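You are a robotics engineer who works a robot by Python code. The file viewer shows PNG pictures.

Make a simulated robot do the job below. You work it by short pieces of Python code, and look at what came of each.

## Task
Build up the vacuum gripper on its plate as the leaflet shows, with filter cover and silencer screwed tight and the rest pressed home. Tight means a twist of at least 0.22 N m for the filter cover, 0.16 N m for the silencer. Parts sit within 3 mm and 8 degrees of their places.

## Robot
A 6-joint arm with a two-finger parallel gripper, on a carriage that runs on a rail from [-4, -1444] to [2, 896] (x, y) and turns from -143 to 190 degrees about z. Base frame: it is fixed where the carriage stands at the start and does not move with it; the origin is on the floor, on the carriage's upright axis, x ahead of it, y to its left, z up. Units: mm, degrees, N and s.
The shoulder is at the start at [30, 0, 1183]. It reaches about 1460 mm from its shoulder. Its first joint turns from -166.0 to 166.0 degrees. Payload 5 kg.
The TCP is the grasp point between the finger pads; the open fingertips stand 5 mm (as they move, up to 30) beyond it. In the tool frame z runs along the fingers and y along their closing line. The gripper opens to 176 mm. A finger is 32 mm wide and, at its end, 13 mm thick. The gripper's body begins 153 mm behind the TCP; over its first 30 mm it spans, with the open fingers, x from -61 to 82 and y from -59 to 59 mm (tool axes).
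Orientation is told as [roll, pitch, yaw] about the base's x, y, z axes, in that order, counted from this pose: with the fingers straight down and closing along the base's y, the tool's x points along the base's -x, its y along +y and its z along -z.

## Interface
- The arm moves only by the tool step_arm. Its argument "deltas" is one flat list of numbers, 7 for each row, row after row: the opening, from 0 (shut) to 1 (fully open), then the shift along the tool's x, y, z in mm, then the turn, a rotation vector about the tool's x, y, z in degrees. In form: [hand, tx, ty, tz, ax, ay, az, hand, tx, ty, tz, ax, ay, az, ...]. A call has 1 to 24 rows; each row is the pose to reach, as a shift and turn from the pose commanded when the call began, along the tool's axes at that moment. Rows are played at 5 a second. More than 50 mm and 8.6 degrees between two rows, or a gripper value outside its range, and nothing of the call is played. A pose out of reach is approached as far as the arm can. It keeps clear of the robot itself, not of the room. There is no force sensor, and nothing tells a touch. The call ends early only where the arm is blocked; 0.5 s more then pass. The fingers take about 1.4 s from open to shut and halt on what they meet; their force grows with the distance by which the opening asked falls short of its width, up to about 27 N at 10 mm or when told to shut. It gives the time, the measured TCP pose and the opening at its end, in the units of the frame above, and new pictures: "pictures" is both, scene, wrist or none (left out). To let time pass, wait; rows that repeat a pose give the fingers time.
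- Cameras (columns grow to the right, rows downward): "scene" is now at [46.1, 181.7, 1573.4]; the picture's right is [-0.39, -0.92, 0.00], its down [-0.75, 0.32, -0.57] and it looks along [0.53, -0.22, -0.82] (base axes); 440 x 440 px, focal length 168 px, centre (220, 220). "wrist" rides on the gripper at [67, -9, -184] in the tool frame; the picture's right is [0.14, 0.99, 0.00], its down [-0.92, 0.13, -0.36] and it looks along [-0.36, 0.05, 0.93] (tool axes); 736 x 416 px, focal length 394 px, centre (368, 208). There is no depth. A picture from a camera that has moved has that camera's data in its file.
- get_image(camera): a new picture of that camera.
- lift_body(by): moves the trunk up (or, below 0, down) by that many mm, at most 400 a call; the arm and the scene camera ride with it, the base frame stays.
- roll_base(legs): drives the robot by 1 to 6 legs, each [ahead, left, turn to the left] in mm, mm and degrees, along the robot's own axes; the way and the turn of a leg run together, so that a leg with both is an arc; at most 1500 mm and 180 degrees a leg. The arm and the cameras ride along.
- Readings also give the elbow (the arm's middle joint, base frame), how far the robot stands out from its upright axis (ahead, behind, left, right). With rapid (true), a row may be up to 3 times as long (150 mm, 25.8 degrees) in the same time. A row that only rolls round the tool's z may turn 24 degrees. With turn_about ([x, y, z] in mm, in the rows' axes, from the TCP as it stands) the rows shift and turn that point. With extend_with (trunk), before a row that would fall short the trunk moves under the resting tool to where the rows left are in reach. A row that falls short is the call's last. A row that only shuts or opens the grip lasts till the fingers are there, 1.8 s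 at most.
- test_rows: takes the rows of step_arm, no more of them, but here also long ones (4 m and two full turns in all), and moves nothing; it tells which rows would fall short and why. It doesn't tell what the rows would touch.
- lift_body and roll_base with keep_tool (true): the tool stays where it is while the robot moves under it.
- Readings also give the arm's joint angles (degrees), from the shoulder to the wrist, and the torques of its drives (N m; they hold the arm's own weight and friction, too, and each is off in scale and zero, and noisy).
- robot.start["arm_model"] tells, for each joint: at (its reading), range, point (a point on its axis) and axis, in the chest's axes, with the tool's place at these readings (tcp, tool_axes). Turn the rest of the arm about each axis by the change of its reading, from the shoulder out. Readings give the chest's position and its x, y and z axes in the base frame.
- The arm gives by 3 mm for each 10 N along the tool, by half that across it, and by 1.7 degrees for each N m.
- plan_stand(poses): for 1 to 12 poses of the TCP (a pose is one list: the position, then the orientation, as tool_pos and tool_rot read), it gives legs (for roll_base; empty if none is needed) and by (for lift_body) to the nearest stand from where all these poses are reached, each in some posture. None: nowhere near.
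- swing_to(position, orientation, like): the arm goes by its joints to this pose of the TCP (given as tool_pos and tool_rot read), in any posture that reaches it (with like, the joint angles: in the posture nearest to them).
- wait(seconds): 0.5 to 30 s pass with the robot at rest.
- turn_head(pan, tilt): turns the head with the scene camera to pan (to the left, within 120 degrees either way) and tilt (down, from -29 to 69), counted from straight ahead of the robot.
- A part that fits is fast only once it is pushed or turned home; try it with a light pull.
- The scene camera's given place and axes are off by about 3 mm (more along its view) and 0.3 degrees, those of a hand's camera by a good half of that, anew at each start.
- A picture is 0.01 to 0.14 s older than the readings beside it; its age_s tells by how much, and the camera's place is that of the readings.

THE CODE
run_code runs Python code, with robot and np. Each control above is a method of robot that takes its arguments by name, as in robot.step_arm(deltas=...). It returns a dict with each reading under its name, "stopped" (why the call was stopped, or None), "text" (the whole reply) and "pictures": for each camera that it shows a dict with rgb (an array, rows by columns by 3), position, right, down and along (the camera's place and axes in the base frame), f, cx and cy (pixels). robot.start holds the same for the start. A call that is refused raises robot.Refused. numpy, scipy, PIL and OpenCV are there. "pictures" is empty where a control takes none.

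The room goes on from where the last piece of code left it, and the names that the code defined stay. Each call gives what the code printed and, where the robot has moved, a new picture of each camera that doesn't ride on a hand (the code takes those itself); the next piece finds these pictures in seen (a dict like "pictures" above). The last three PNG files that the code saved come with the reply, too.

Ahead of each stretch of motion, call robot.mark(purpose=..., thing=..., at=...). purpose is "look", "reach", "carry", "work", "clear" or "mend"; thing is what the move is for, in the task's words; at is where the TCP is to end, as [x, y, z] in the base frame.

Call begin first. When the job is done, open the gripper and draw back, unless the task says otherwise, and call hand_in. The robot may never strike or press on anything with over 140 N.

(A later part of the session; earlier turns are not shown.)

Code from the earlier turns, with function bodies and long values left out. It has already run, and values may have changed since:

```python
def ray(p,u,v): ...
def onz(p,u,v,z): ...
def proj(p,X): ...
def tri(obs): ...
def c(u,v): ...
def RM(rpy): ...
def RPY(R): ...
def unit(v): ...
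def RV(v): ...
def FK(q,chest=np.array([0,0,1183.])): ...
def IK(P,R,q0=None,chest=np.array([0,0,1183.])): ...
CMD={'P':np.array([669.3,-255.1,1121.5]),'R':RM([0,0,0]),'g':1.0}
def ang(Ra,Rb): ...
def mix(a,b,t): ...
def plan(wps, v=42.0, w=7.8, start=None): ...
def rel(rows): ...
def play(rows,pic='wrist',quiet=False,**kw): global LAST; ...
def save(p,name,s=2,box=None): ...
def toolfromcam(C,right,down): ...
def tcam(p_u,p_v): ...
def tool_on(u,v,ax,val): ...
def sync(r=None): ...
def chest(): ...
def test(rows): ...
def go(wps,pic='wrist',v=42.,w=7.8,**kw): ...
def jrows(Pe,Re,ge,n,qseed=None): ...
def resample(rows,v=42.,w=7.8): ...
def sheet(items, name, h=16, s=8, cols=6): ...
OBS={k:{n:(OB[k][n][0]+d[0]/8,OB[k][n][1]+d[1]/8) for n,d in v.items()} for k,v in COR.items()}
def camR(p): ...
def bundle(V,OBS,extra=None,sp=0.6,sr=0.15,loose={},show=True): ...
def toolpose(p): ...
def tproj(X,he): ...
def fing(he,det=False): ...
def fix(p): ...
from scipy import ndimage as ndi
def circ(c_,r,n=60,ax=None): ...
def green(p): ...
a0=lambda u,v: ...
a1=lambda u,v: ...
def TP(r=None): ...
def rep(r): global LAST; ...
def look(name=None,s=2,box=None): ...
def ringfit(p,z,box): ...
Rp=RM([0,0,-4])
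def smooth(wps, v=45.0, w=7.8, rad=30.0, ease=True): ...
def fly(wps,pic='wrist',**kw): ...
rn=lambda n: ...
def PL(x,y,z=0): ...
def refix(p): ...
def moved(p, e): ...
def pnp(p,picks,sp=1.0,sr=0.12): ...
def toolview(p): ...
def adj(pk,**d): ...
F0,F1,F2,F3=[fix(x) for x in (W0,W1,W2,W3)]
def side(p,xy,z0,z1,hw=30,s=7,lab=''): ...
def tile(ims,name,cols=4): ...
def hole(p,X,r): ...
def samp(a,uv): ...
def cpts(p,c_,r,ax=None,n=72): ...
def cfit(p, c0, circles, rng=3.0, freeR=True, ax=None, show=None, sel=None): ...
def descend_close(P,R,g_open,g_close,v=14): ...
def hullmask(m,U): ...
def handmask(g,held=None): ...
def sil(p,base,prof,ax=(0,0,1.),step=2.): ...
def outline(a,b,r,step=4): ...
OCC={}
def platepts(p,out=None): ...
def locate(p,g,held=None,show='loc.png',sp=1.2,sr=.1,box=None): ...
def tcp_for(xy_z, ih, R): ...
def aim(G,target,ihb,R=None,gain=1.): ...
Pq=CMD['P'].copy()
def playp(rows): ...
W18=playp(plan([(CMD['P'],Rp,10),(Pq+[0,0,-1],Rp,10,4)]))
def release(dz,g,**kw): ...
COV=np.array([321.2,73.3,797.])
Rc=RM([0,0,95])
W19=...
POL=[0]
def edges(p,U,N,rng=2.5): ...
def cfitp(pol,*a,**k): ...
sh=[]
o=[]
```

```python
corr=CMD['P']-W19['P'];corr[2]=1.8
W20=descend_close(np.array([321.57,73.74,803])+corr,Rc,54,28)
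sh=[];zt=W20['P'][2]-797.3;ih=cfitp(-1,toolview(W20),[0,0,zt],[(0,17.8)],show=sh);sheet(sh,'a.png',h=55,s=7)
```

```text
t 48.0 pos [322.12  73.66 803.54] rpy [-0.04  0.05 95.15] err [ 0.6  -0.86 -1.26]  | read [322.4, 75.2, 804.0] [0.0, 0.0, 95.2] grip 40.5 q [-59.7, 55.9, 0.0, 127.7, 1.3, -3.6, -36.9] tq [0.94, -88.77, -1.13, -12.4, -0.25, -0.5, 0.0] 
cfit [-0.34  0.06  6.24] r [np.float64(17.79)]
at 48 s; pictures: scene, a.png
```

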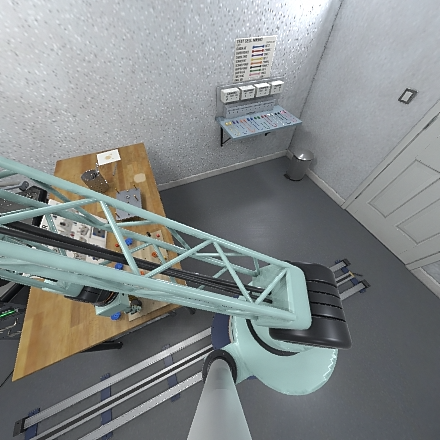

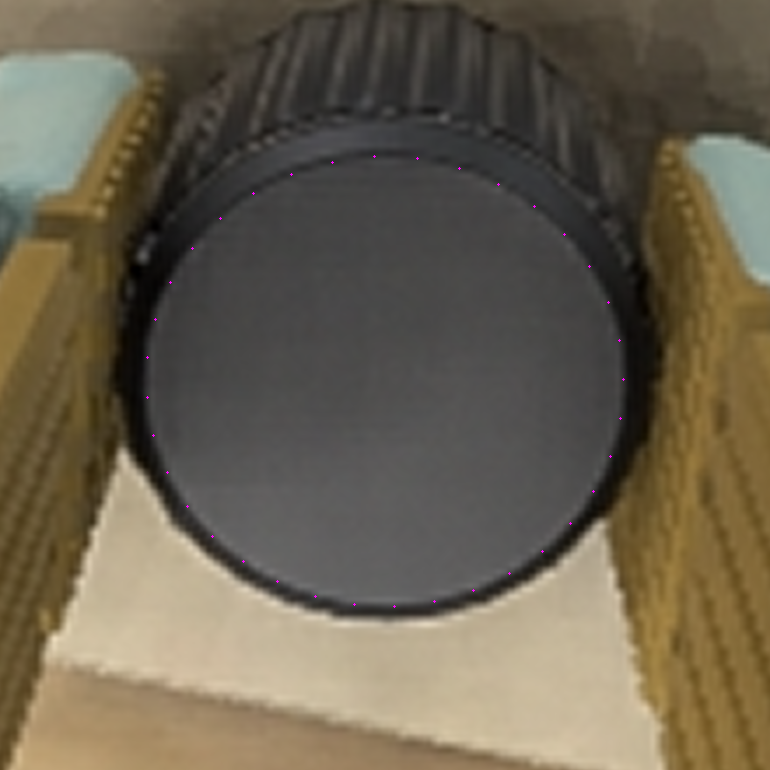

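```python
ihb=np.array([-.3,.06,43.5]);Y0=190.;Rs=RM([0,0,Y0])
robot.mark(purpose='carry',thing='filter cover',at=PL(-52,0,52).tolist())
corrP=np.array([0.1,0.8,2.8])
hov=tcp_for(PL(-52,0,16),ihb,Rs)+corrP
W21=fly([(CMD['P']+[0,0,60],Rc),([780,40,918],RM([0,0,170])),(hov+[0,0,52],Rs),(hov,Rs)],rad=22)
G21=locate(W21,41,(6,44,21));sh=[];ih=cfitp(-1,toolview(W21),[0,0,zt],[(0,17.8)],show=sh);_=aim(G21,PL(-52,0,11),ihb)
```

```text
t 52.0 pos [927.93  33.84 861.12] rpy [  -0.08   -0.29 -170.11] err [ 0.21 -1.44 -0.68]  | read [926.8, 34.3, 862.8] [-0.1, -0.1, -170.1] grip 40.5 q [-27.0, 69.5, 0.0, 61.4, 0.1, 49.2, -163.0] tq [0.75, -123.72, -1.56, -28.82, -0.12, -0.62, -0.08] 
locate [-0.8   0.25 -0.44  0.01  0.09  0.06] n 194 mad 0.22 TCP [927.13  34.09 860.68] rpy [  -0.1    -0.37 -170.06] corr [0.59 1.19 1.12]
cfit [-0.2   0.06  6.24] r [np.float64(17.84)]
part to target [ 0.78  0.36 -6.68]
at 52 s; pictures: scene, loc.png
```

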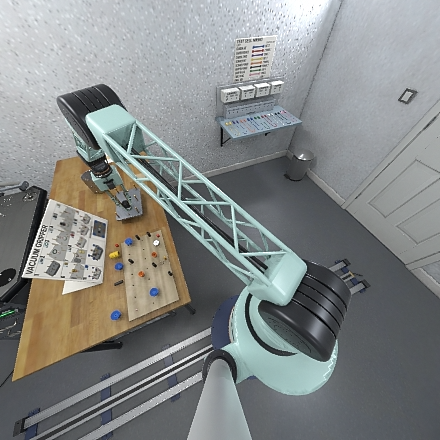

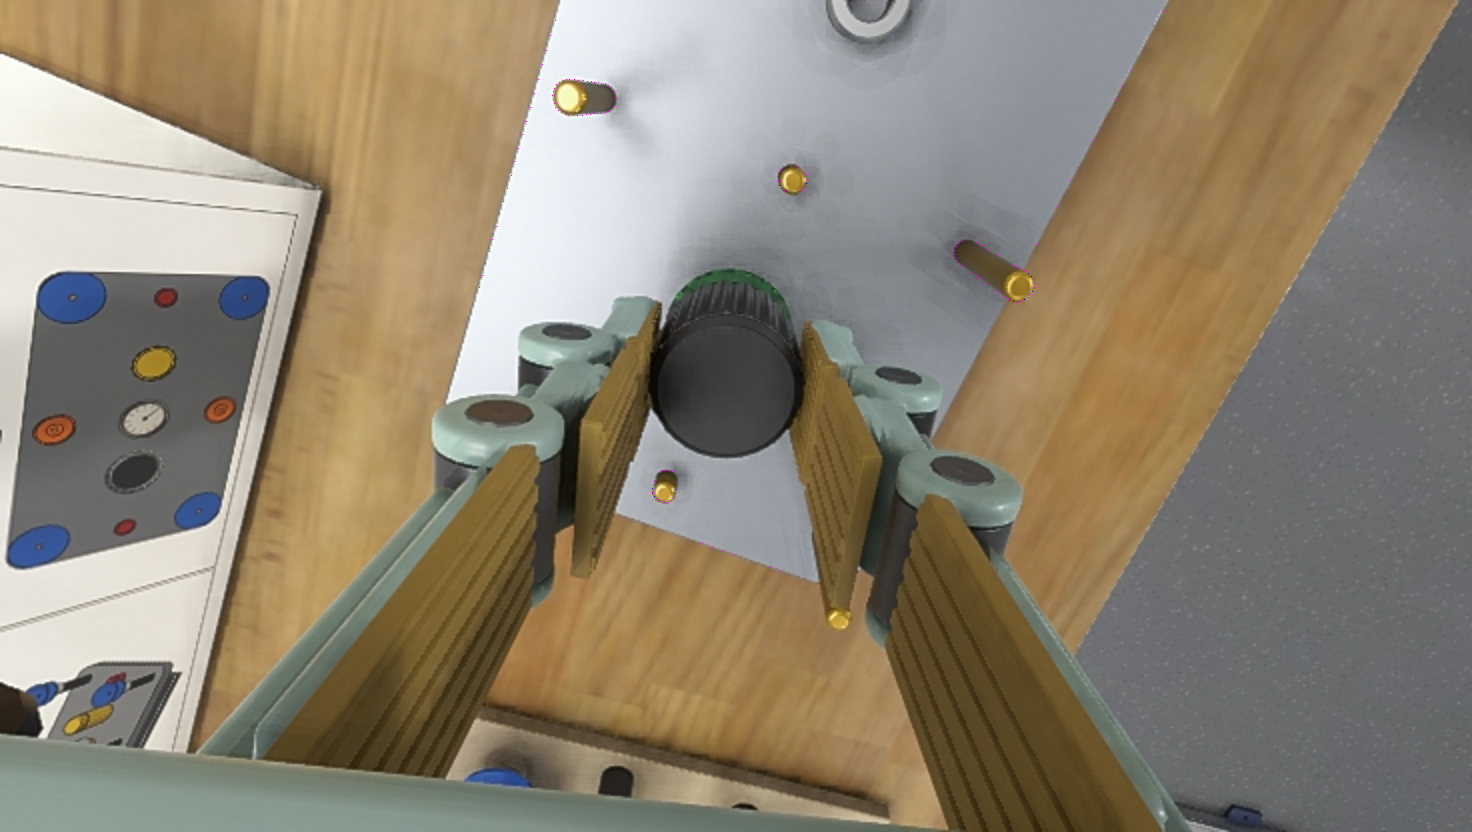

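```python
ihb=np.array([-.2,.06,43.5])
Pt=aim(G21,PL(-52,0,7),ihb);Pt[1]-=.3
W22=fly([(Pt,Rs)],v=5);G22=locate(W22,41,(6,44,21),show=None);ih=cfitp(-1,toolview(W22),[0,0,zt],[(0,17.8)]);_=aim(G22,PL(-52,0,0),ihb);save(W22,'a.png',s=7,box=(305,120,425,240))
```

```text
part to target [  0.68   0.34 -10.68]
t 53.0 pos [928.8   34.38 849.59] rpy [  -0.21   -0.02 -170.1 ] err [ 0.39 -0.94 -1.53]  | read [927.8, 35.2, 849.6] [-0.2, 0.0, -170.1] grip 40.1 q [-27.0, 70.2, 0.0, 61.3, 0.3, 48.5, -163.1] tq [1.01, -121.73, -1.29, -32.1, -0.5, -1.0, 0.06] 
locate [-1.5  -0.29 -0.22 -0.01  0.17  0.07] n 208 mad 0.28 TCP [927.3   34.09 849.38] rpy [  -0.23   -0.19 -170.03] corr [1.11 1.23 1.74]
cfit [-1.21 -0.04  6.24] r [np.float64(17.88)]
part to target [ 0.4   0.23 -6.38]
at 53 s; pictures: scene, a.png
```

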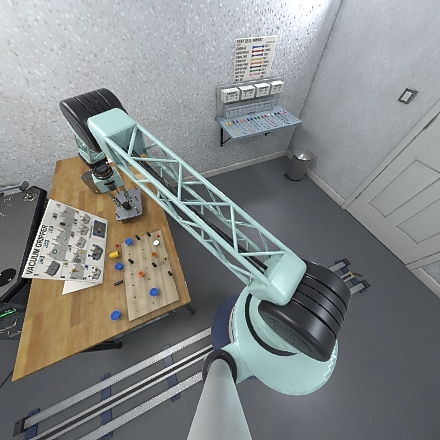

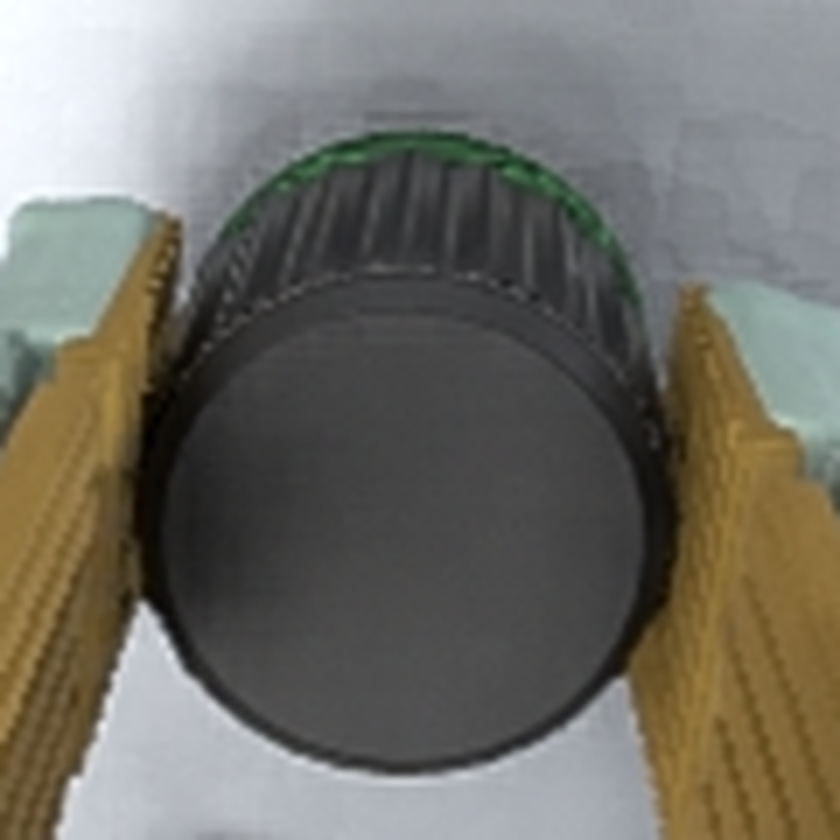

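```python
tv=toolview(W21);pts=np.r_[proj(tv,circ([-.2,.06,6.24],17.8,40)),proj(tv,circ([-.2,.06,43.5],21,60))[np.r_[0:60]]]
sheet([(W20,363,181,'20',pts),(W21,363,181,'21',pts),(W22,363,181,'22',pts)],'a.png',h=54,s=5.5 and 6)
for w_ in (W20,W21,W22):
    for z in (3,6.24): cfitp(-1,toolview(w_),[0,0,z],[(0,17.8)])
```

```text
cfit [ 0.82 -0.06  3.  ] r [np.float64(17.5)]
cfit [-0.34  0.06  6.24] r [np.float64(17.79)]
cfit [ 0.95 -0.06  3.  ] r [np.float64(17.55)]
cfit [-0.2   0.06  6.24] r [np.float64(17.84)]
cfit [-0.03 -0.16  3.  ] r [np.float64(17.58)]
cfit [-1.21 -0.04  6.24] r [np.float64(17.88)]
at 53 s; pictures: a.png
```

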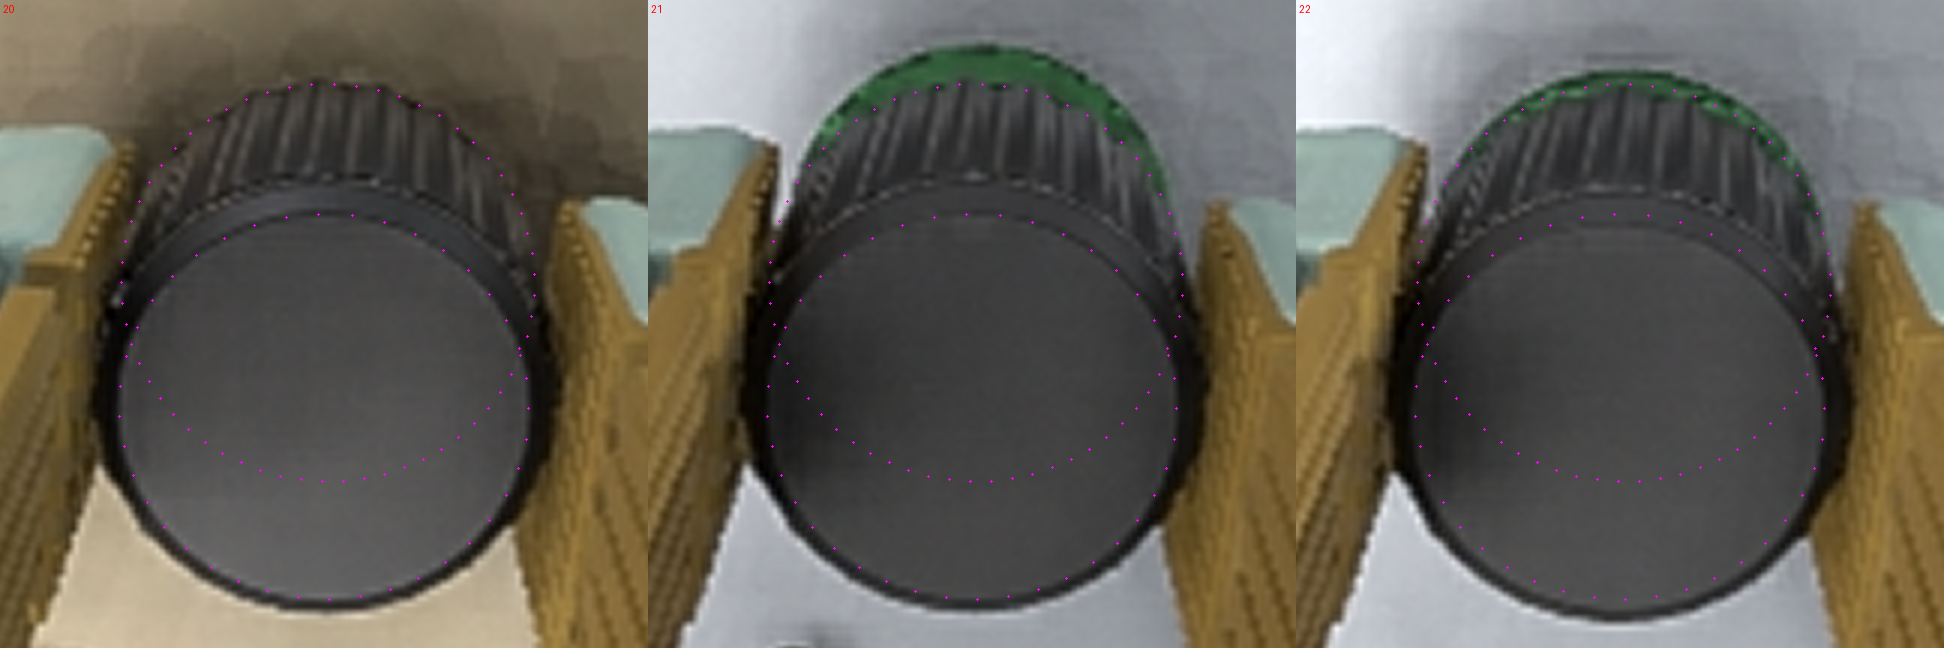

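```python
robot.mark(purpose='work',thing='filter cover',at=PL(-52,0,47).tolist())
def rollrows(deg,step=20.,start=None):
    P,R,g=start or (CMD['P'],CMD['R'],CMD['g']);n=int(np.ceil(abs(deg)/step))
    return [(P,R@RV([0,0,deg*(i+1)/n]),g) for i in range(n)]
rows=plan([(CMD['P']+[0,0,-3],None)]);rows+=rollrows(90,18,rows[-1])
W23=playp(rows);G23=locate(W23,41,(6,44,21));ih=cfitp(-1,toolview(W23),[0,0,zt],[(0,17.8)]);_=aim(G23,PL(-52,0,0),ihb);save(W23,'a.png',s=6,box=(305,120,425,240))
```

```text
t 54.6 pos [928.12  34.77 848.81] rpy [ -0.19  -0.12 100.3 ] err [-0.29 -0.55  0.69]  | read [928.0, 35.6, 849.2] [0.0, -0.1, 100.3] grip 40.1 q [-27.1, 70.2, 0.0, 61.3, 0.1, 48.4, -73.3] tq [0.95, -115.59, -1.46, -27.74, -0.3, -1.23, -0.04] 
locate [-0.91 -0.34  0.54  0.06  0.05 -0.  ] n 301 mad 0.19 TCP [927.21  34.43 849.36] rpy [ -0.15  -0.19 100.29] corr [ 1.19  0.89 -1.24]
cfit [-1.34  0.05  6.24] r [np.float64(17.83)]
part to target [ 0.13 -0.42 -6.36]
at 55 s; pictures: scene, loc.png, a.png
```

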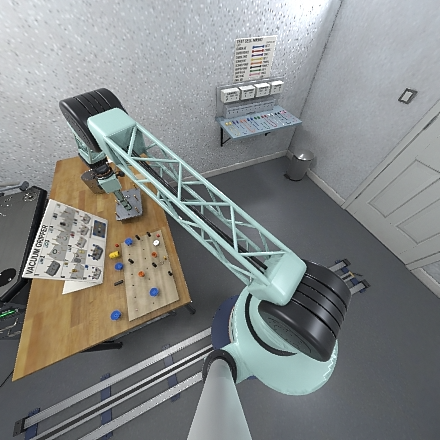

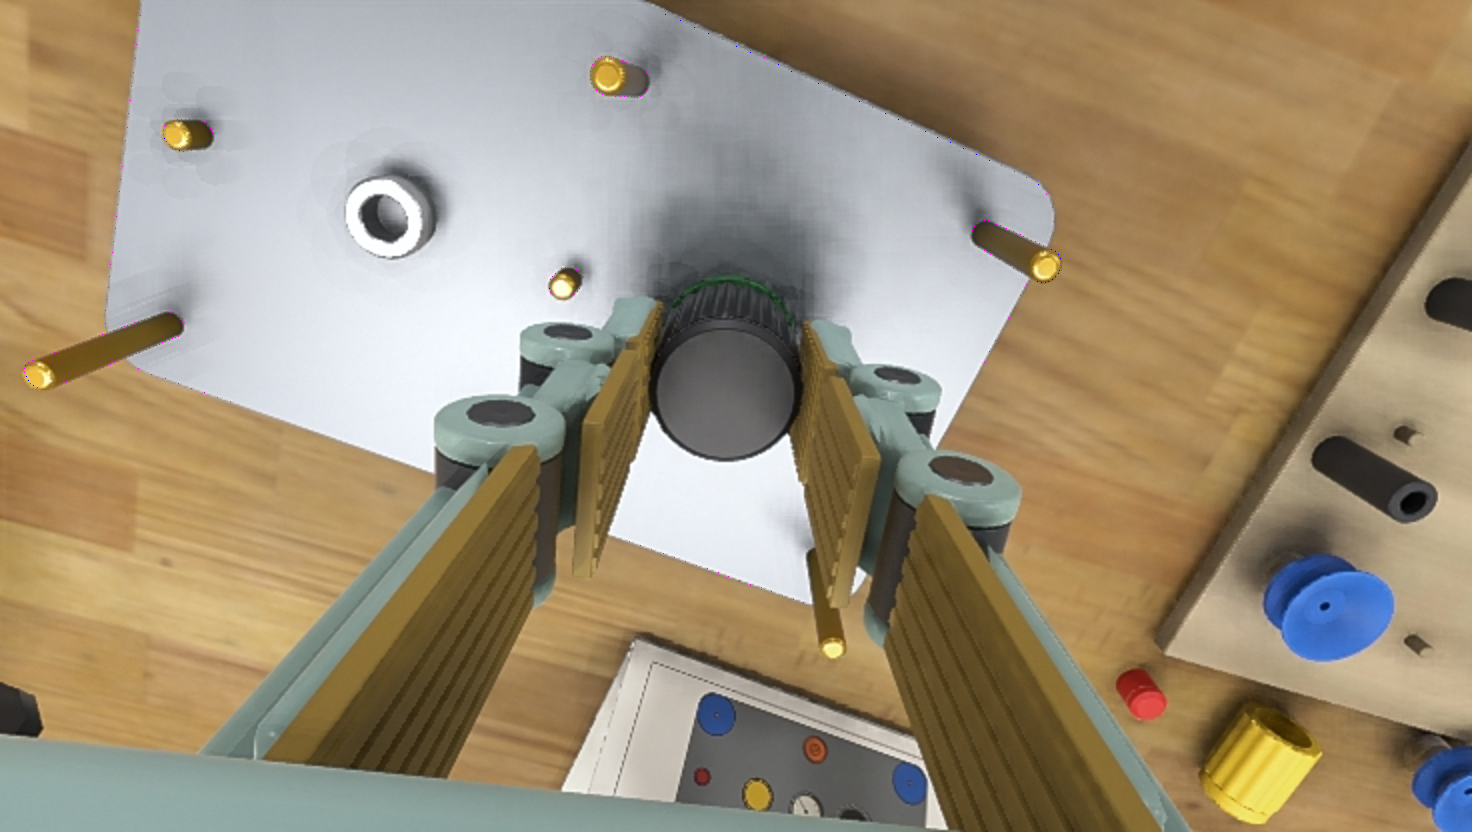

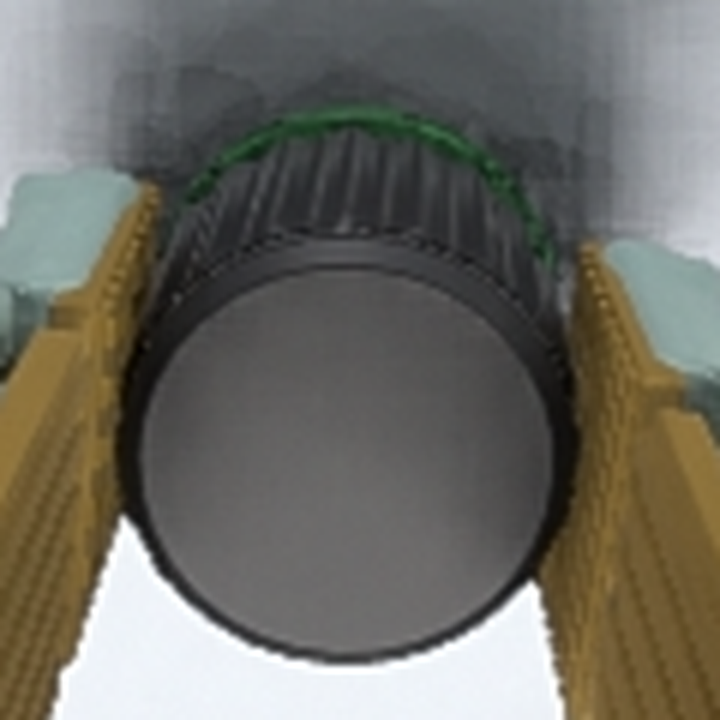

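```python
def turn(deg,dz=0,held=(6,44,21),g=41,step=20,c_=(-52,0),top=None,show=None):
    rows=plan([(CMD['P']+[0,0,dz],None)]) if dz else []
    rows+=rollrows(deg,step,rows[-1] if rows else None)
    W=playp(rows);G=locate(W,g,held,show=show)
    if top: cfitp(top[2],toolview(W),[0,0,top[0]],[(0,top[1])])
    return W,G
W24,G24=turn(120,top=(zt,17.8,-1));save(W24,'a.png',s=6,box=(305,120,425,240))
```

```text
t 56.4 pos [927.7   36.1  848.59] rpy [ -0.05   0.09 -19.83] err [-0.7   0.78  0.47]  | read [926.5, 34.2, 850.1] [0.0, 0.0, -19.8] grip 40.1 q [-27.0, 70.4, 0.0, 60.8, 0.1, 48.9, 46.9] tq [0.28, -113.79, -1.33, -28.04, 0.0, -0.39, -0.1] 
locate [-0.16 -1.73 -0.22 -0.02 -0.11  0.04] n 262 mad 0.23 TCP [927.54  34.37 848.37] rpy [ -0.03  -0.02 -19.79] corr [ 0.86  0.95 -0.25]
cfit [-0.99  0.13  6.24] r [np.float64(17.91)]
at 56 s; pictures: scene, a.png
```

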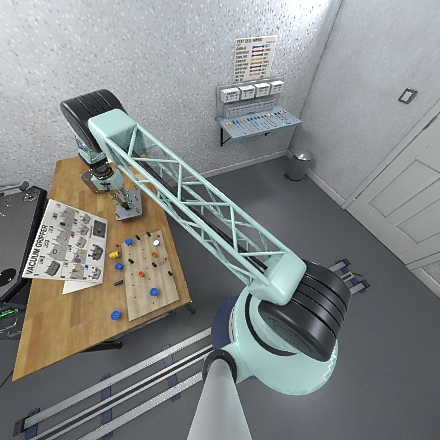

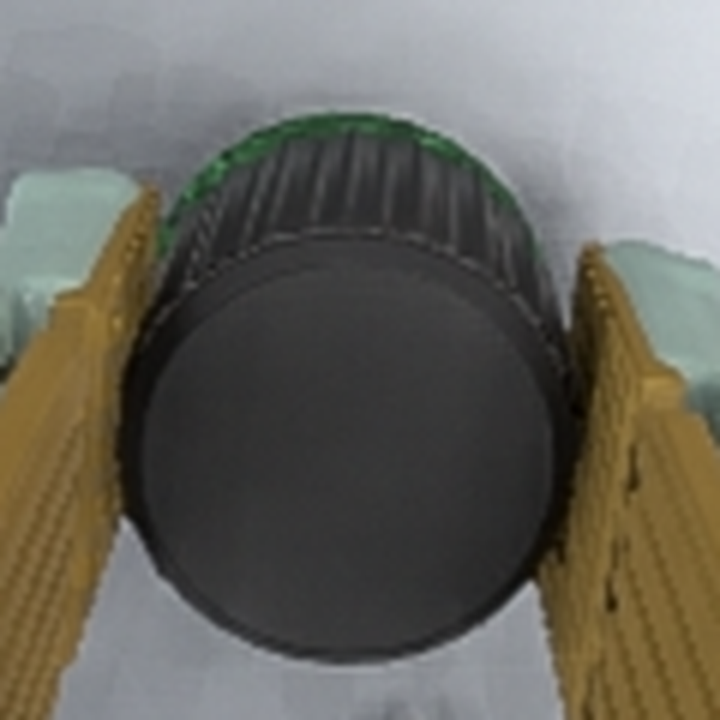

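```python
W25,G25=turn(70,top=(zt,17.8,-1),step=18);save(W25,'a.png',s=6,box=(305,120,425,240))
```

```text
t 57.7 pos [928.71  34.03 848.11] rpy [ -0.22  -0.04 -89.65] err [ 0.3  -1.28 -0.01]  | read [926.3, 34.0, 849.8] [-0.1, 0.2, -89.7] grip 40.1 q [-27.0, 70.4, 0.0, 60.9, 0.2, 48.8, 116.5] tq [-0.05, -119.52, -1.45, -29.53, -0.09, -1.85, -0.05] 
locate [-1.19  0.17  0.09  0.   -0.06 -0.  ] n 337 mad 0.26 TCP [927.52  34.2  848.2 ] rpy [ -0.16  -0.03 -89.65] corr [ 0.89  1.12 -0.08]
cfit [-1.03  0.01  6.24] r [np.float64(17.97)]
at 58 s; pictures: scene, a.png
```

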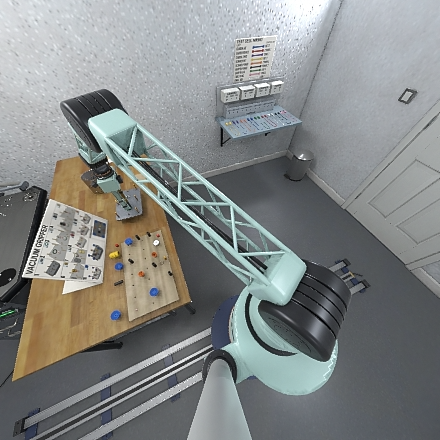

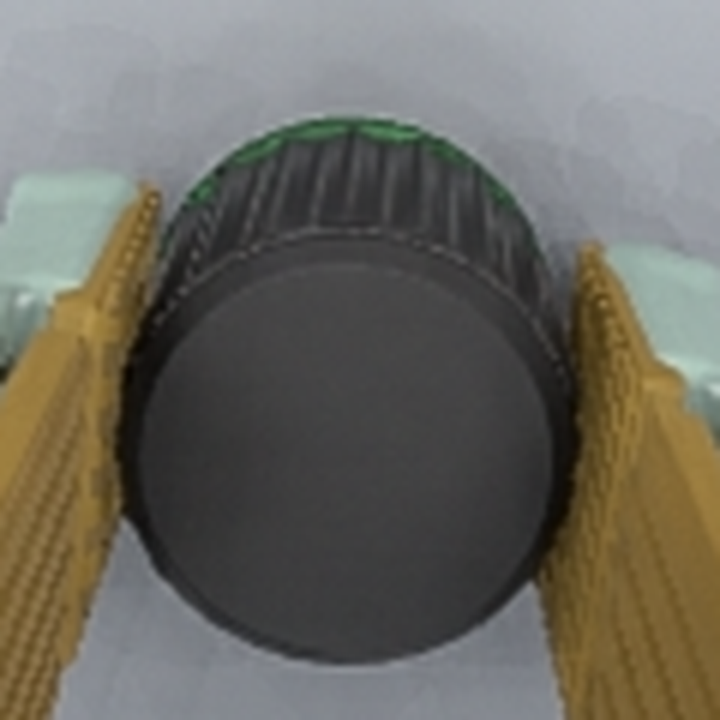

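```python
W26,G26=turn(52,dz=-0.7,top=(zt,17.8,-1),step=18);save(W26,'a.png',s=6,box=(305,120,425,240))
```

```text
t 58.9 pos [927.64  33.31 847.77] rpy [  -0.24   -0.27 -141.98] err [-0.76 -2.    0.35]  | read [926.2, 34.1, 849.6] [-0.2, -0.3, -142.0] grip 40.1 q [-27.0, 70.5, 0.0, 60.8, 0.3, 49.0, 168.8] tq [1.14, -119.77, -1.27, -29.96, -0.54, -2.05, -0.06] 
locate [-0.19  0.92  0.18 -0.03  0.02  0.09] n 308 mad 0.25 TCP [927.45  34.24 847.95] rpy [  -0.23   -0.3  -141.9 ] corr [ 0.95  1.08 -0.53]
cfit [-1.21  0.    6.24] r [np.float64(17.93)]
at 59 s; pictures: scene, a.png
```

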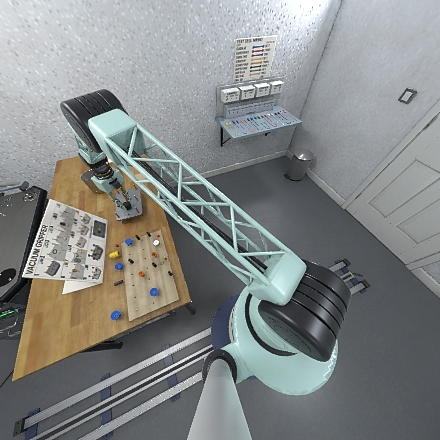

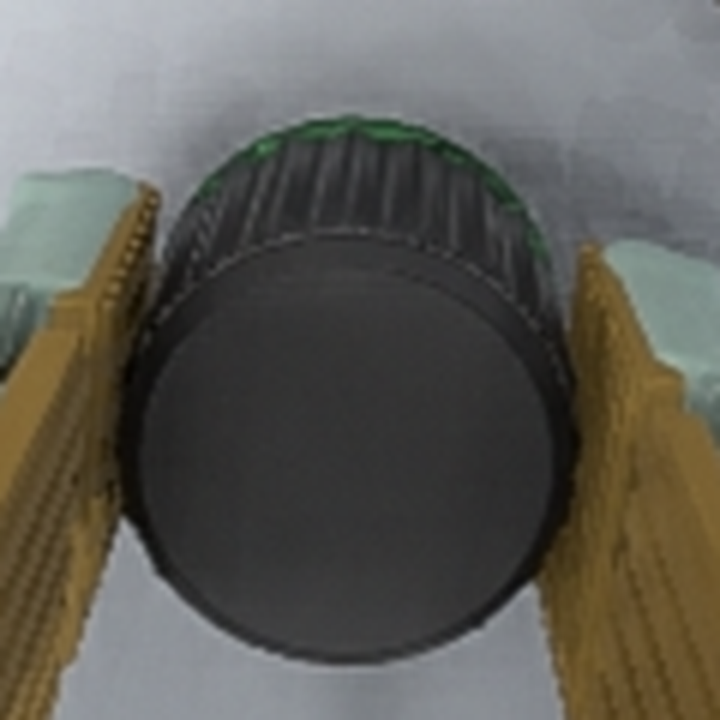

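```python
Pn=CMD['P']+[-.4,-.2,2.0]
rows=plan([(Pn,None,52)]);rows+=rollrows(-320,23,rows[-1]);
W27=playp(rows);G27=locate(W27,52,(6,44,21),show=None);c_=cfitp(-1,G27,PL(-52,0,42.2),[(0,17.8)]);print(PL(-52,0,42.2));save(W27,'a.png',s=6,box=(305,120,425,240))
```

```text
t 63.2 pos [929.59  34.34 846.77] rpy [  0.06  -0.06 178.43] err [ 1.58 -0.78 -2.65]  | read [928.7, 33.5, 849.3] [0.1, 0.0, 178.4] grip 52.2 q [-27.1, 70.4, 0.0, 61.0, -0.1, 48.6, -151.3] tq [0.9, -124.39, -1.35, -29.24, -0.12, -0.46, -0.07] 
locate [-1.22  0.    0.63  0.02  0.08  0.04] n 204 mad 0.21 TCP [928.36  34.34 847.4 ] rpy [  0.03  -0.14 178.47] corr [-0.36  0.78  2.02]
cfit [925.91  34.23 841.7 ] r [np.float64(17.92)]
[927.34  34.36 841.7 ]
at 63 s; pictures: scene, a.png
```

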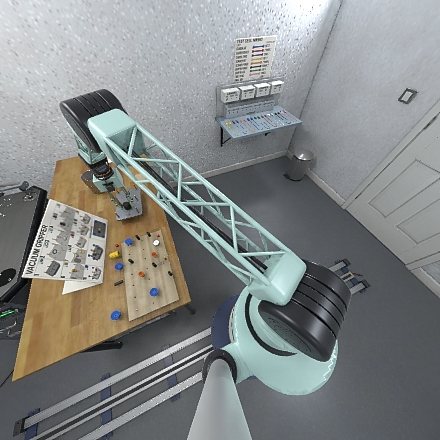

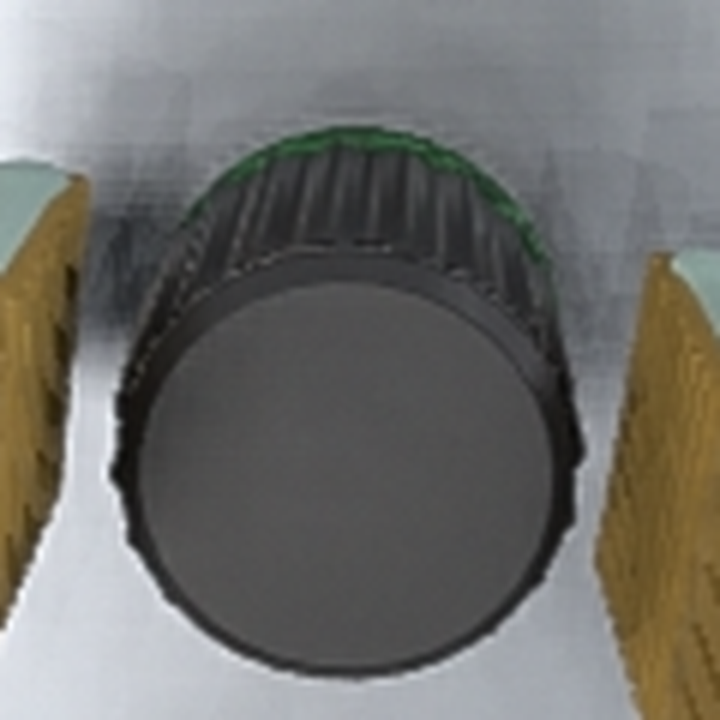

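```python
Pn=CMD['P']+[-.9,0,0]
rows=plan([(Pn,None,34.5)]);rows+=plan([(Pn+[0,0,-1.5],None)],start=rows[-1]);rows+=rollrows(100,20,rows[-1])
W28=playp(rows);G28=locate(W28,41,(2,44,21),show=None);cfitp(-1,toolview(W28),[0,0,2],[(0,17.5)]);save(W28,'a.png',s=6,box=(305,120,425,240))
```

```text
t 65.7 pos [927.28  34.32 847.51] rpy [-0.28 -0.04 77.85] err [ 0.18 -0.8  -0.41]  | read [927.1, 33.5, 849.3] [-0.1, 0.0, 77.9] grip 41.2 q [-27.1, 70.3, 0.0, 61.5, -0.2, 48.1, -50.7] tq [-1.31, -119.59, -1.38, -27.53, 0.89, 0.39, -0.13] 
locate [-0.37 -0.48 -0.51  0.08  0.08  0.21] n 293 mad 0.19 TCP [926.91  33.84 847.  ] rpy [-0.19 -0.11 78.06] corr [0.19 1.28 0.92]
cfit [-0.78 -0.08  2.  ] r [np.float64(17.54)]
at 66 s; pictures: scene, a.png
```

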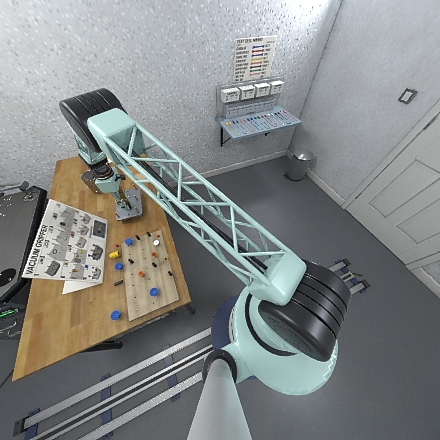

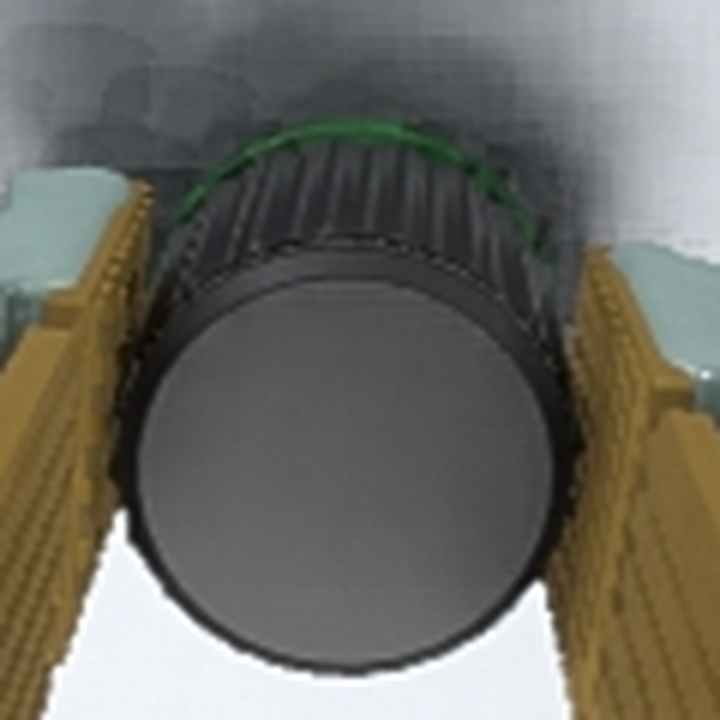

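```python
W29,G29=turn(66,dz=-.5,top=(2,17.5,-1),step=17,held=(2,44,21));save(W29,'a.png',s=6,box=(305,120,425,240))
```

```text
t 67.0 pos [928.02  34.94 845.71] rpy [-0.05  0.07 11.79] err [ 0.91 -0.18 -1.71]  | read [927.5, 33.7, 847.9] [0.0, 0.1, 11.8] grip 41.2 q [-27.1, 70.5, 0.0, 61.0, 0.0, 48.7, 15.2] tq [0.6, -119.18, -1.19, -28.01, 0.13, -0.21, -0.04] 
locate [-1.13 -0.61  0.43  0.04 -0.05  0.02] n 224 mad 0.18 TCP [926.89  34.33 846.14] rpy [-0.02  0.02 11.81] corr [0.21 0.79 1.28]
cfit [-0.65  0.    2.  ] r [np.float64(17.58)]
at 67 s; pictures: scene, a.png
```

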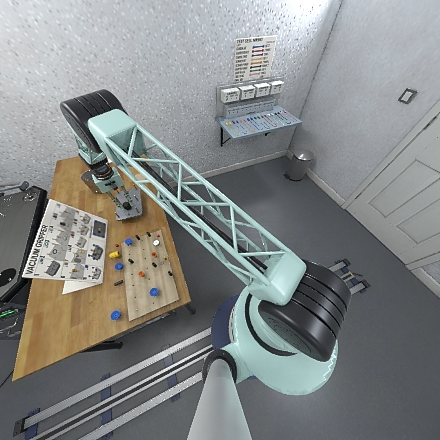

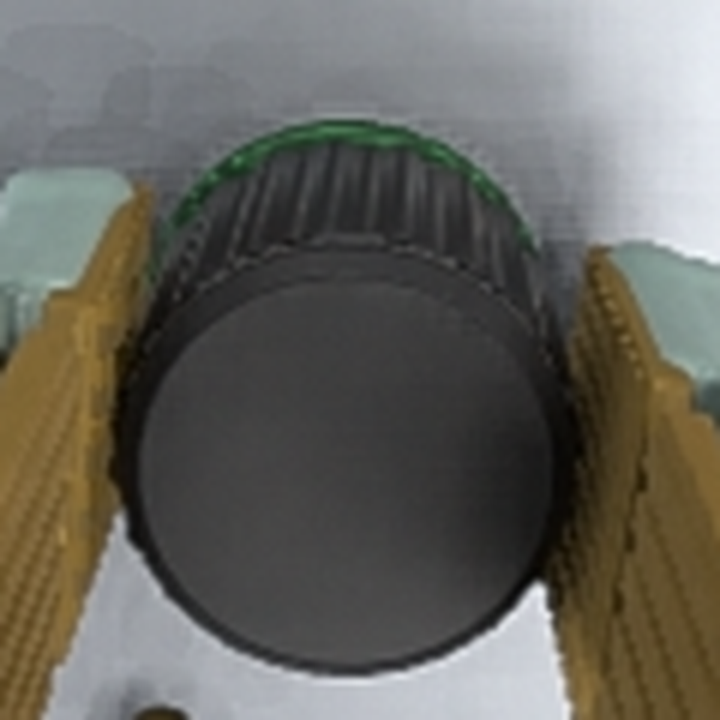

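```python
W30,G30=turn(75,dz=-.8,top=(2,17.5,-1),step=19,held=(2,44,21));save(W30,'a.png',s=6,box=(305,120,425,240))
```

```text
t 68.5 pos [928.39  35.11 845.52] rpy [ -0.18   0.13 -63.09] err [ 1.28 -0.01 -1.1 ]  | read [927.8, 34.1, 847.6] [0.1, 0.2, -63.1] grip 41.2 q [-27.0, 70.5, 0.0, 61.0, 0.2, 48.6, 90.1] tq [0.55, -118.76, -1.45, -27.88, -0.06, -0.38, -0.06] 
locate [-1.1  -0.37 -0.15 -0.03 -0.11 -0.03] n 363 mad 0.28 TCP [927.29  34.75 845.37] rpy [ -0.1    0.06 -63.12] corr [-0.18  0.37  1.25]
cfit [-0.57 -0.04  2.  ] r [np.float64(17.68)]
at 68 s; pictures: scene, a.png
```

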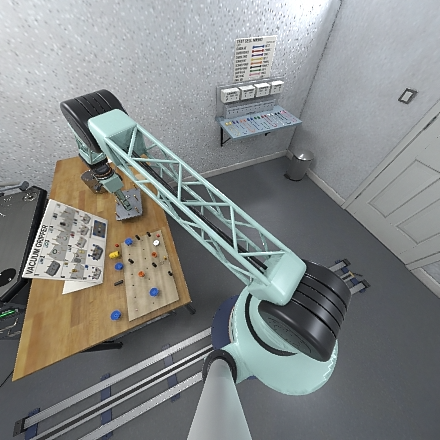

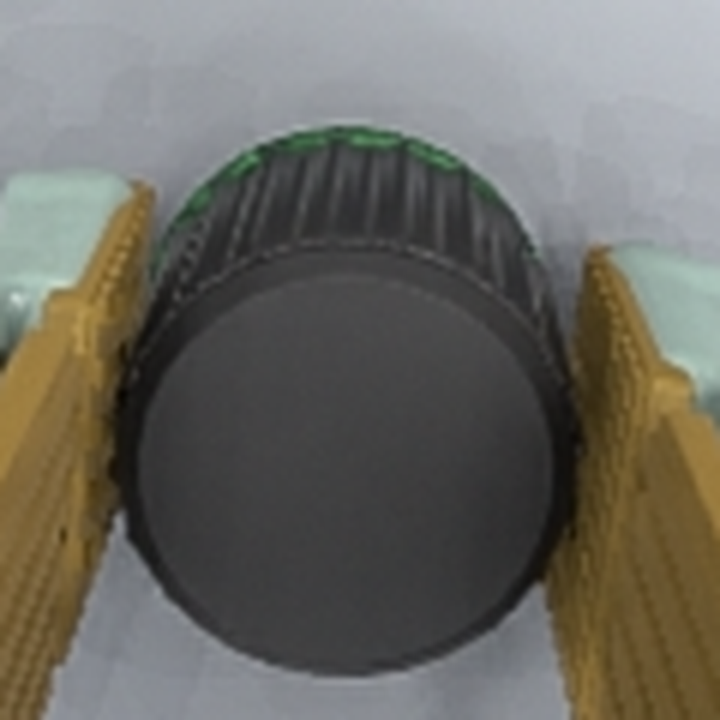

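```python
W31,G31=turn(78,dz=-.7,top=(2,17.5,-1),step=16,held=(2,44,21));save(W31,'a.png',s=6,box=(305,120,425,240))
```

```text
t 70.2 pos [928.72  35.35 845.87] rpy [  -0.13    0.1  -141.47] err [ 1.61  0.23 -0.06]  | read [927.1, 35.2, 846.5] [0.1, 0.0, -141.4] grip 41.2 q [-27.1, 70.5, 0.0, 61.1, 0.1, 48.3, 168.4] tq [-0.65, -115.81, -1.4, -26.62, 0.4, -0.25, -0.02] 
locate [-0.93 -0.7  -0.23 -0.07  0.06  0.19] n 308 mad 0.22 TCP [927.79  34.65 845.64] rpy [  -0.11    0.01 -141.28] corr [-0.68  0.47  0.28]
cfit [-0.62 -0.06  2.  ] r [np.float64(17.66)]
at 70 s; pictures: scene, a.png
```

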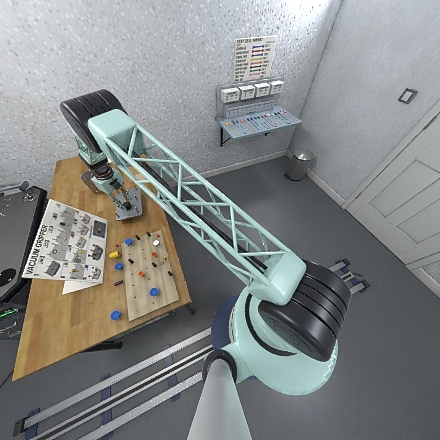

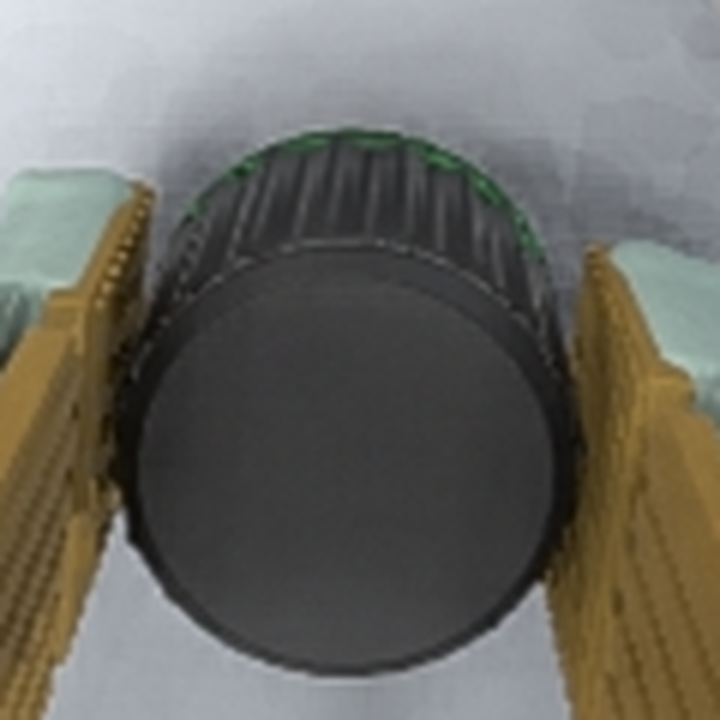

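```python
Pn=CMD['P']+[0.1,0,1.2]
rows=plan([(Pn,None,52)]);rows+=rollrows(-250,23,rows[-1]);rows+=plan([(Pn,None,34.5)],start=rows[-1]);rows+=plan([(Pn+[0,0,-1.2],None)],start=rows[-1]);rows+=rollrows(70,17.5,rows[-1])
W32=playp(rows);G32=locate(W32,41,(2,44,21),show=None);cfitp(-1,toolview(W32),[0,0,2],[(0,17.5)]);save(W32,'a.png',s=6,box=(305,120,425,240))
```

```text
t 75.6 pos [928.81  35.02 845.52] rpy [ 0.1  -0.34 38.66] err [ 1.61 -0.09 -0.41]  | read [928.9, 34.3, 844.7] [0.2, -0.3, 38.6] grip 40.1 q [-27.0, 70.5, 0.0, 61.2, 0.2, 48.0, -11.8] tq [0.84, -119.3, -1.4, -28.45, -0.05, -0.77, -0.07] 
locate [-0.96 -0.34 -0.37  0.02 -0.09  0.16] n 215 mad 0.18 TCP [927.85  34.68 845.14] rpy [ 0.06 -0.43 38.82] corr [-0.65  0.44  0.78]
cfit [0.21 0.11 2.  ] r [np.float64(17.58)]
at 76 s; pictures: scene, a.png
```

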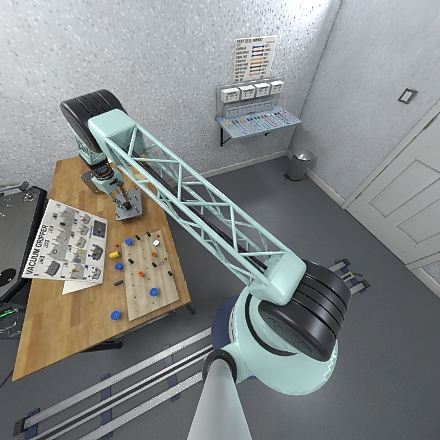

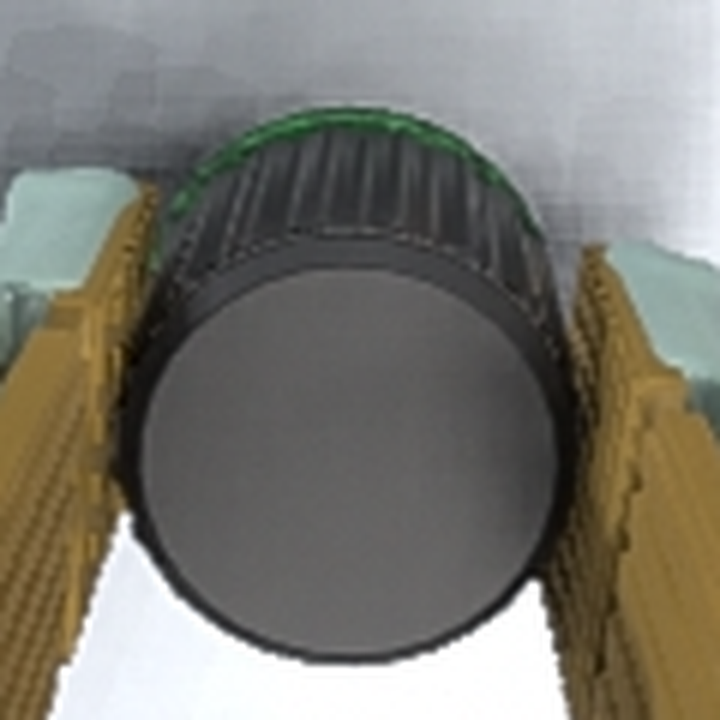

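```python
W33,G33=turn(60,dz=-.6,top=(2,17.5,-1),step=15,held=(2,44,21));save(W33,'a.png',s=6,box=(305,120,425,240))
```

```text
t 76.9 pos [928.75  34.28 844.22] rpy [  0.14   0.   -21.15] err [ 1.54 -0.84 -1.1 ]  | read [928.1, 34.6, 845.7] [0.0, 0.1, -21.1] grip 40.1 q [-27.0, 70.5, 0.0, 61.0, 0.2, 48.4, 47.9] tq [-1.74, -119.65, -1.14, -26.11, 0.15, -0.15, -0.08] 
locate [-0.66 -0.21  0.28 -0.06 -0.21  0.32] n 261 mad 0.22 TCP [928.08  34.07 844.5 ] rpy [  0.16  -0.22 -20.82] corr [-0.88  1.05  0.82]
cfit [0.42 0.1  2.  ] r [np.float64(17.69)]
at 77 s; pictures: scene, a.png
```

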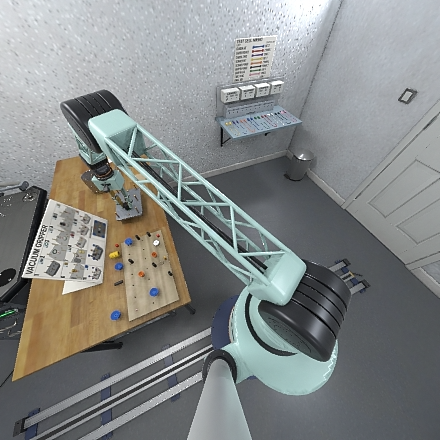

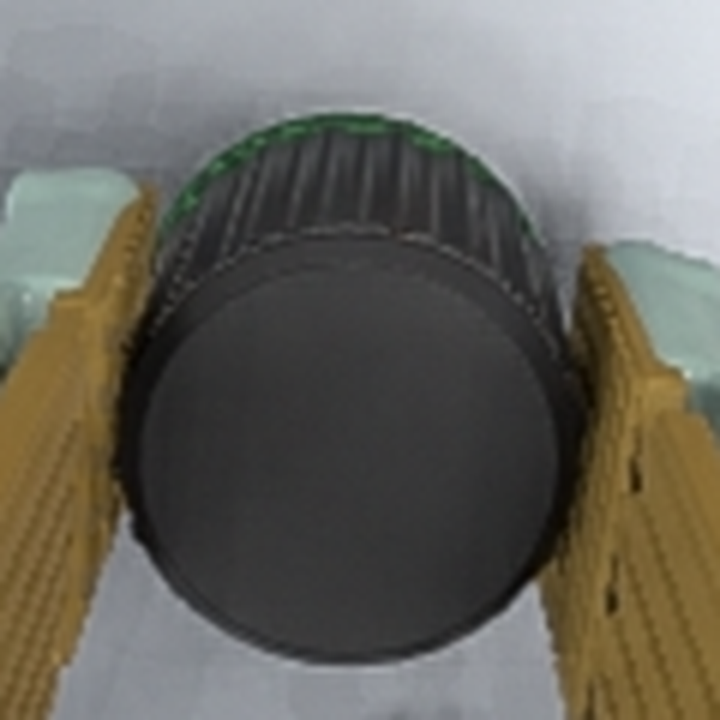

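```python
W34,G34=turn(60,dz=-.6,top=(2,17.5,-1),step=15,held=(2,44,21),show='loc.png');save(W34,'a.png',s=6,box=(305,120,425,240))
```

```text
t 78.2 pos [928.79  35.59 843.6 ] rpy [ -0.11  -0.27 -81.21] err [ 1.58  0.47 -1.13]  | read [928.2, 33.8, 846.6] [-0.1, -0.2, -81.2] grip 40.1 q [-27.1, 70.7, 0.0, 60.8, -0.3, 48.7, 108.4] tq [-1.41, -119.48, -1.26, -27.99, 0.81, -0.52, -0.06] 
locate [-1.35 -1.81  0.41 -0.05 -0.09  0.07] n 345 mad 0.24 TCP [927.44  33.78 844.01] rpy [ -0.04  -0.33 -81.14] corr [-0.24  1.34  0.71]
cfit [ 0.23 -0.06  2.  ] r [np.float64(17.74)]
at 78 s; pictures: scene, loc.png, a.png
```

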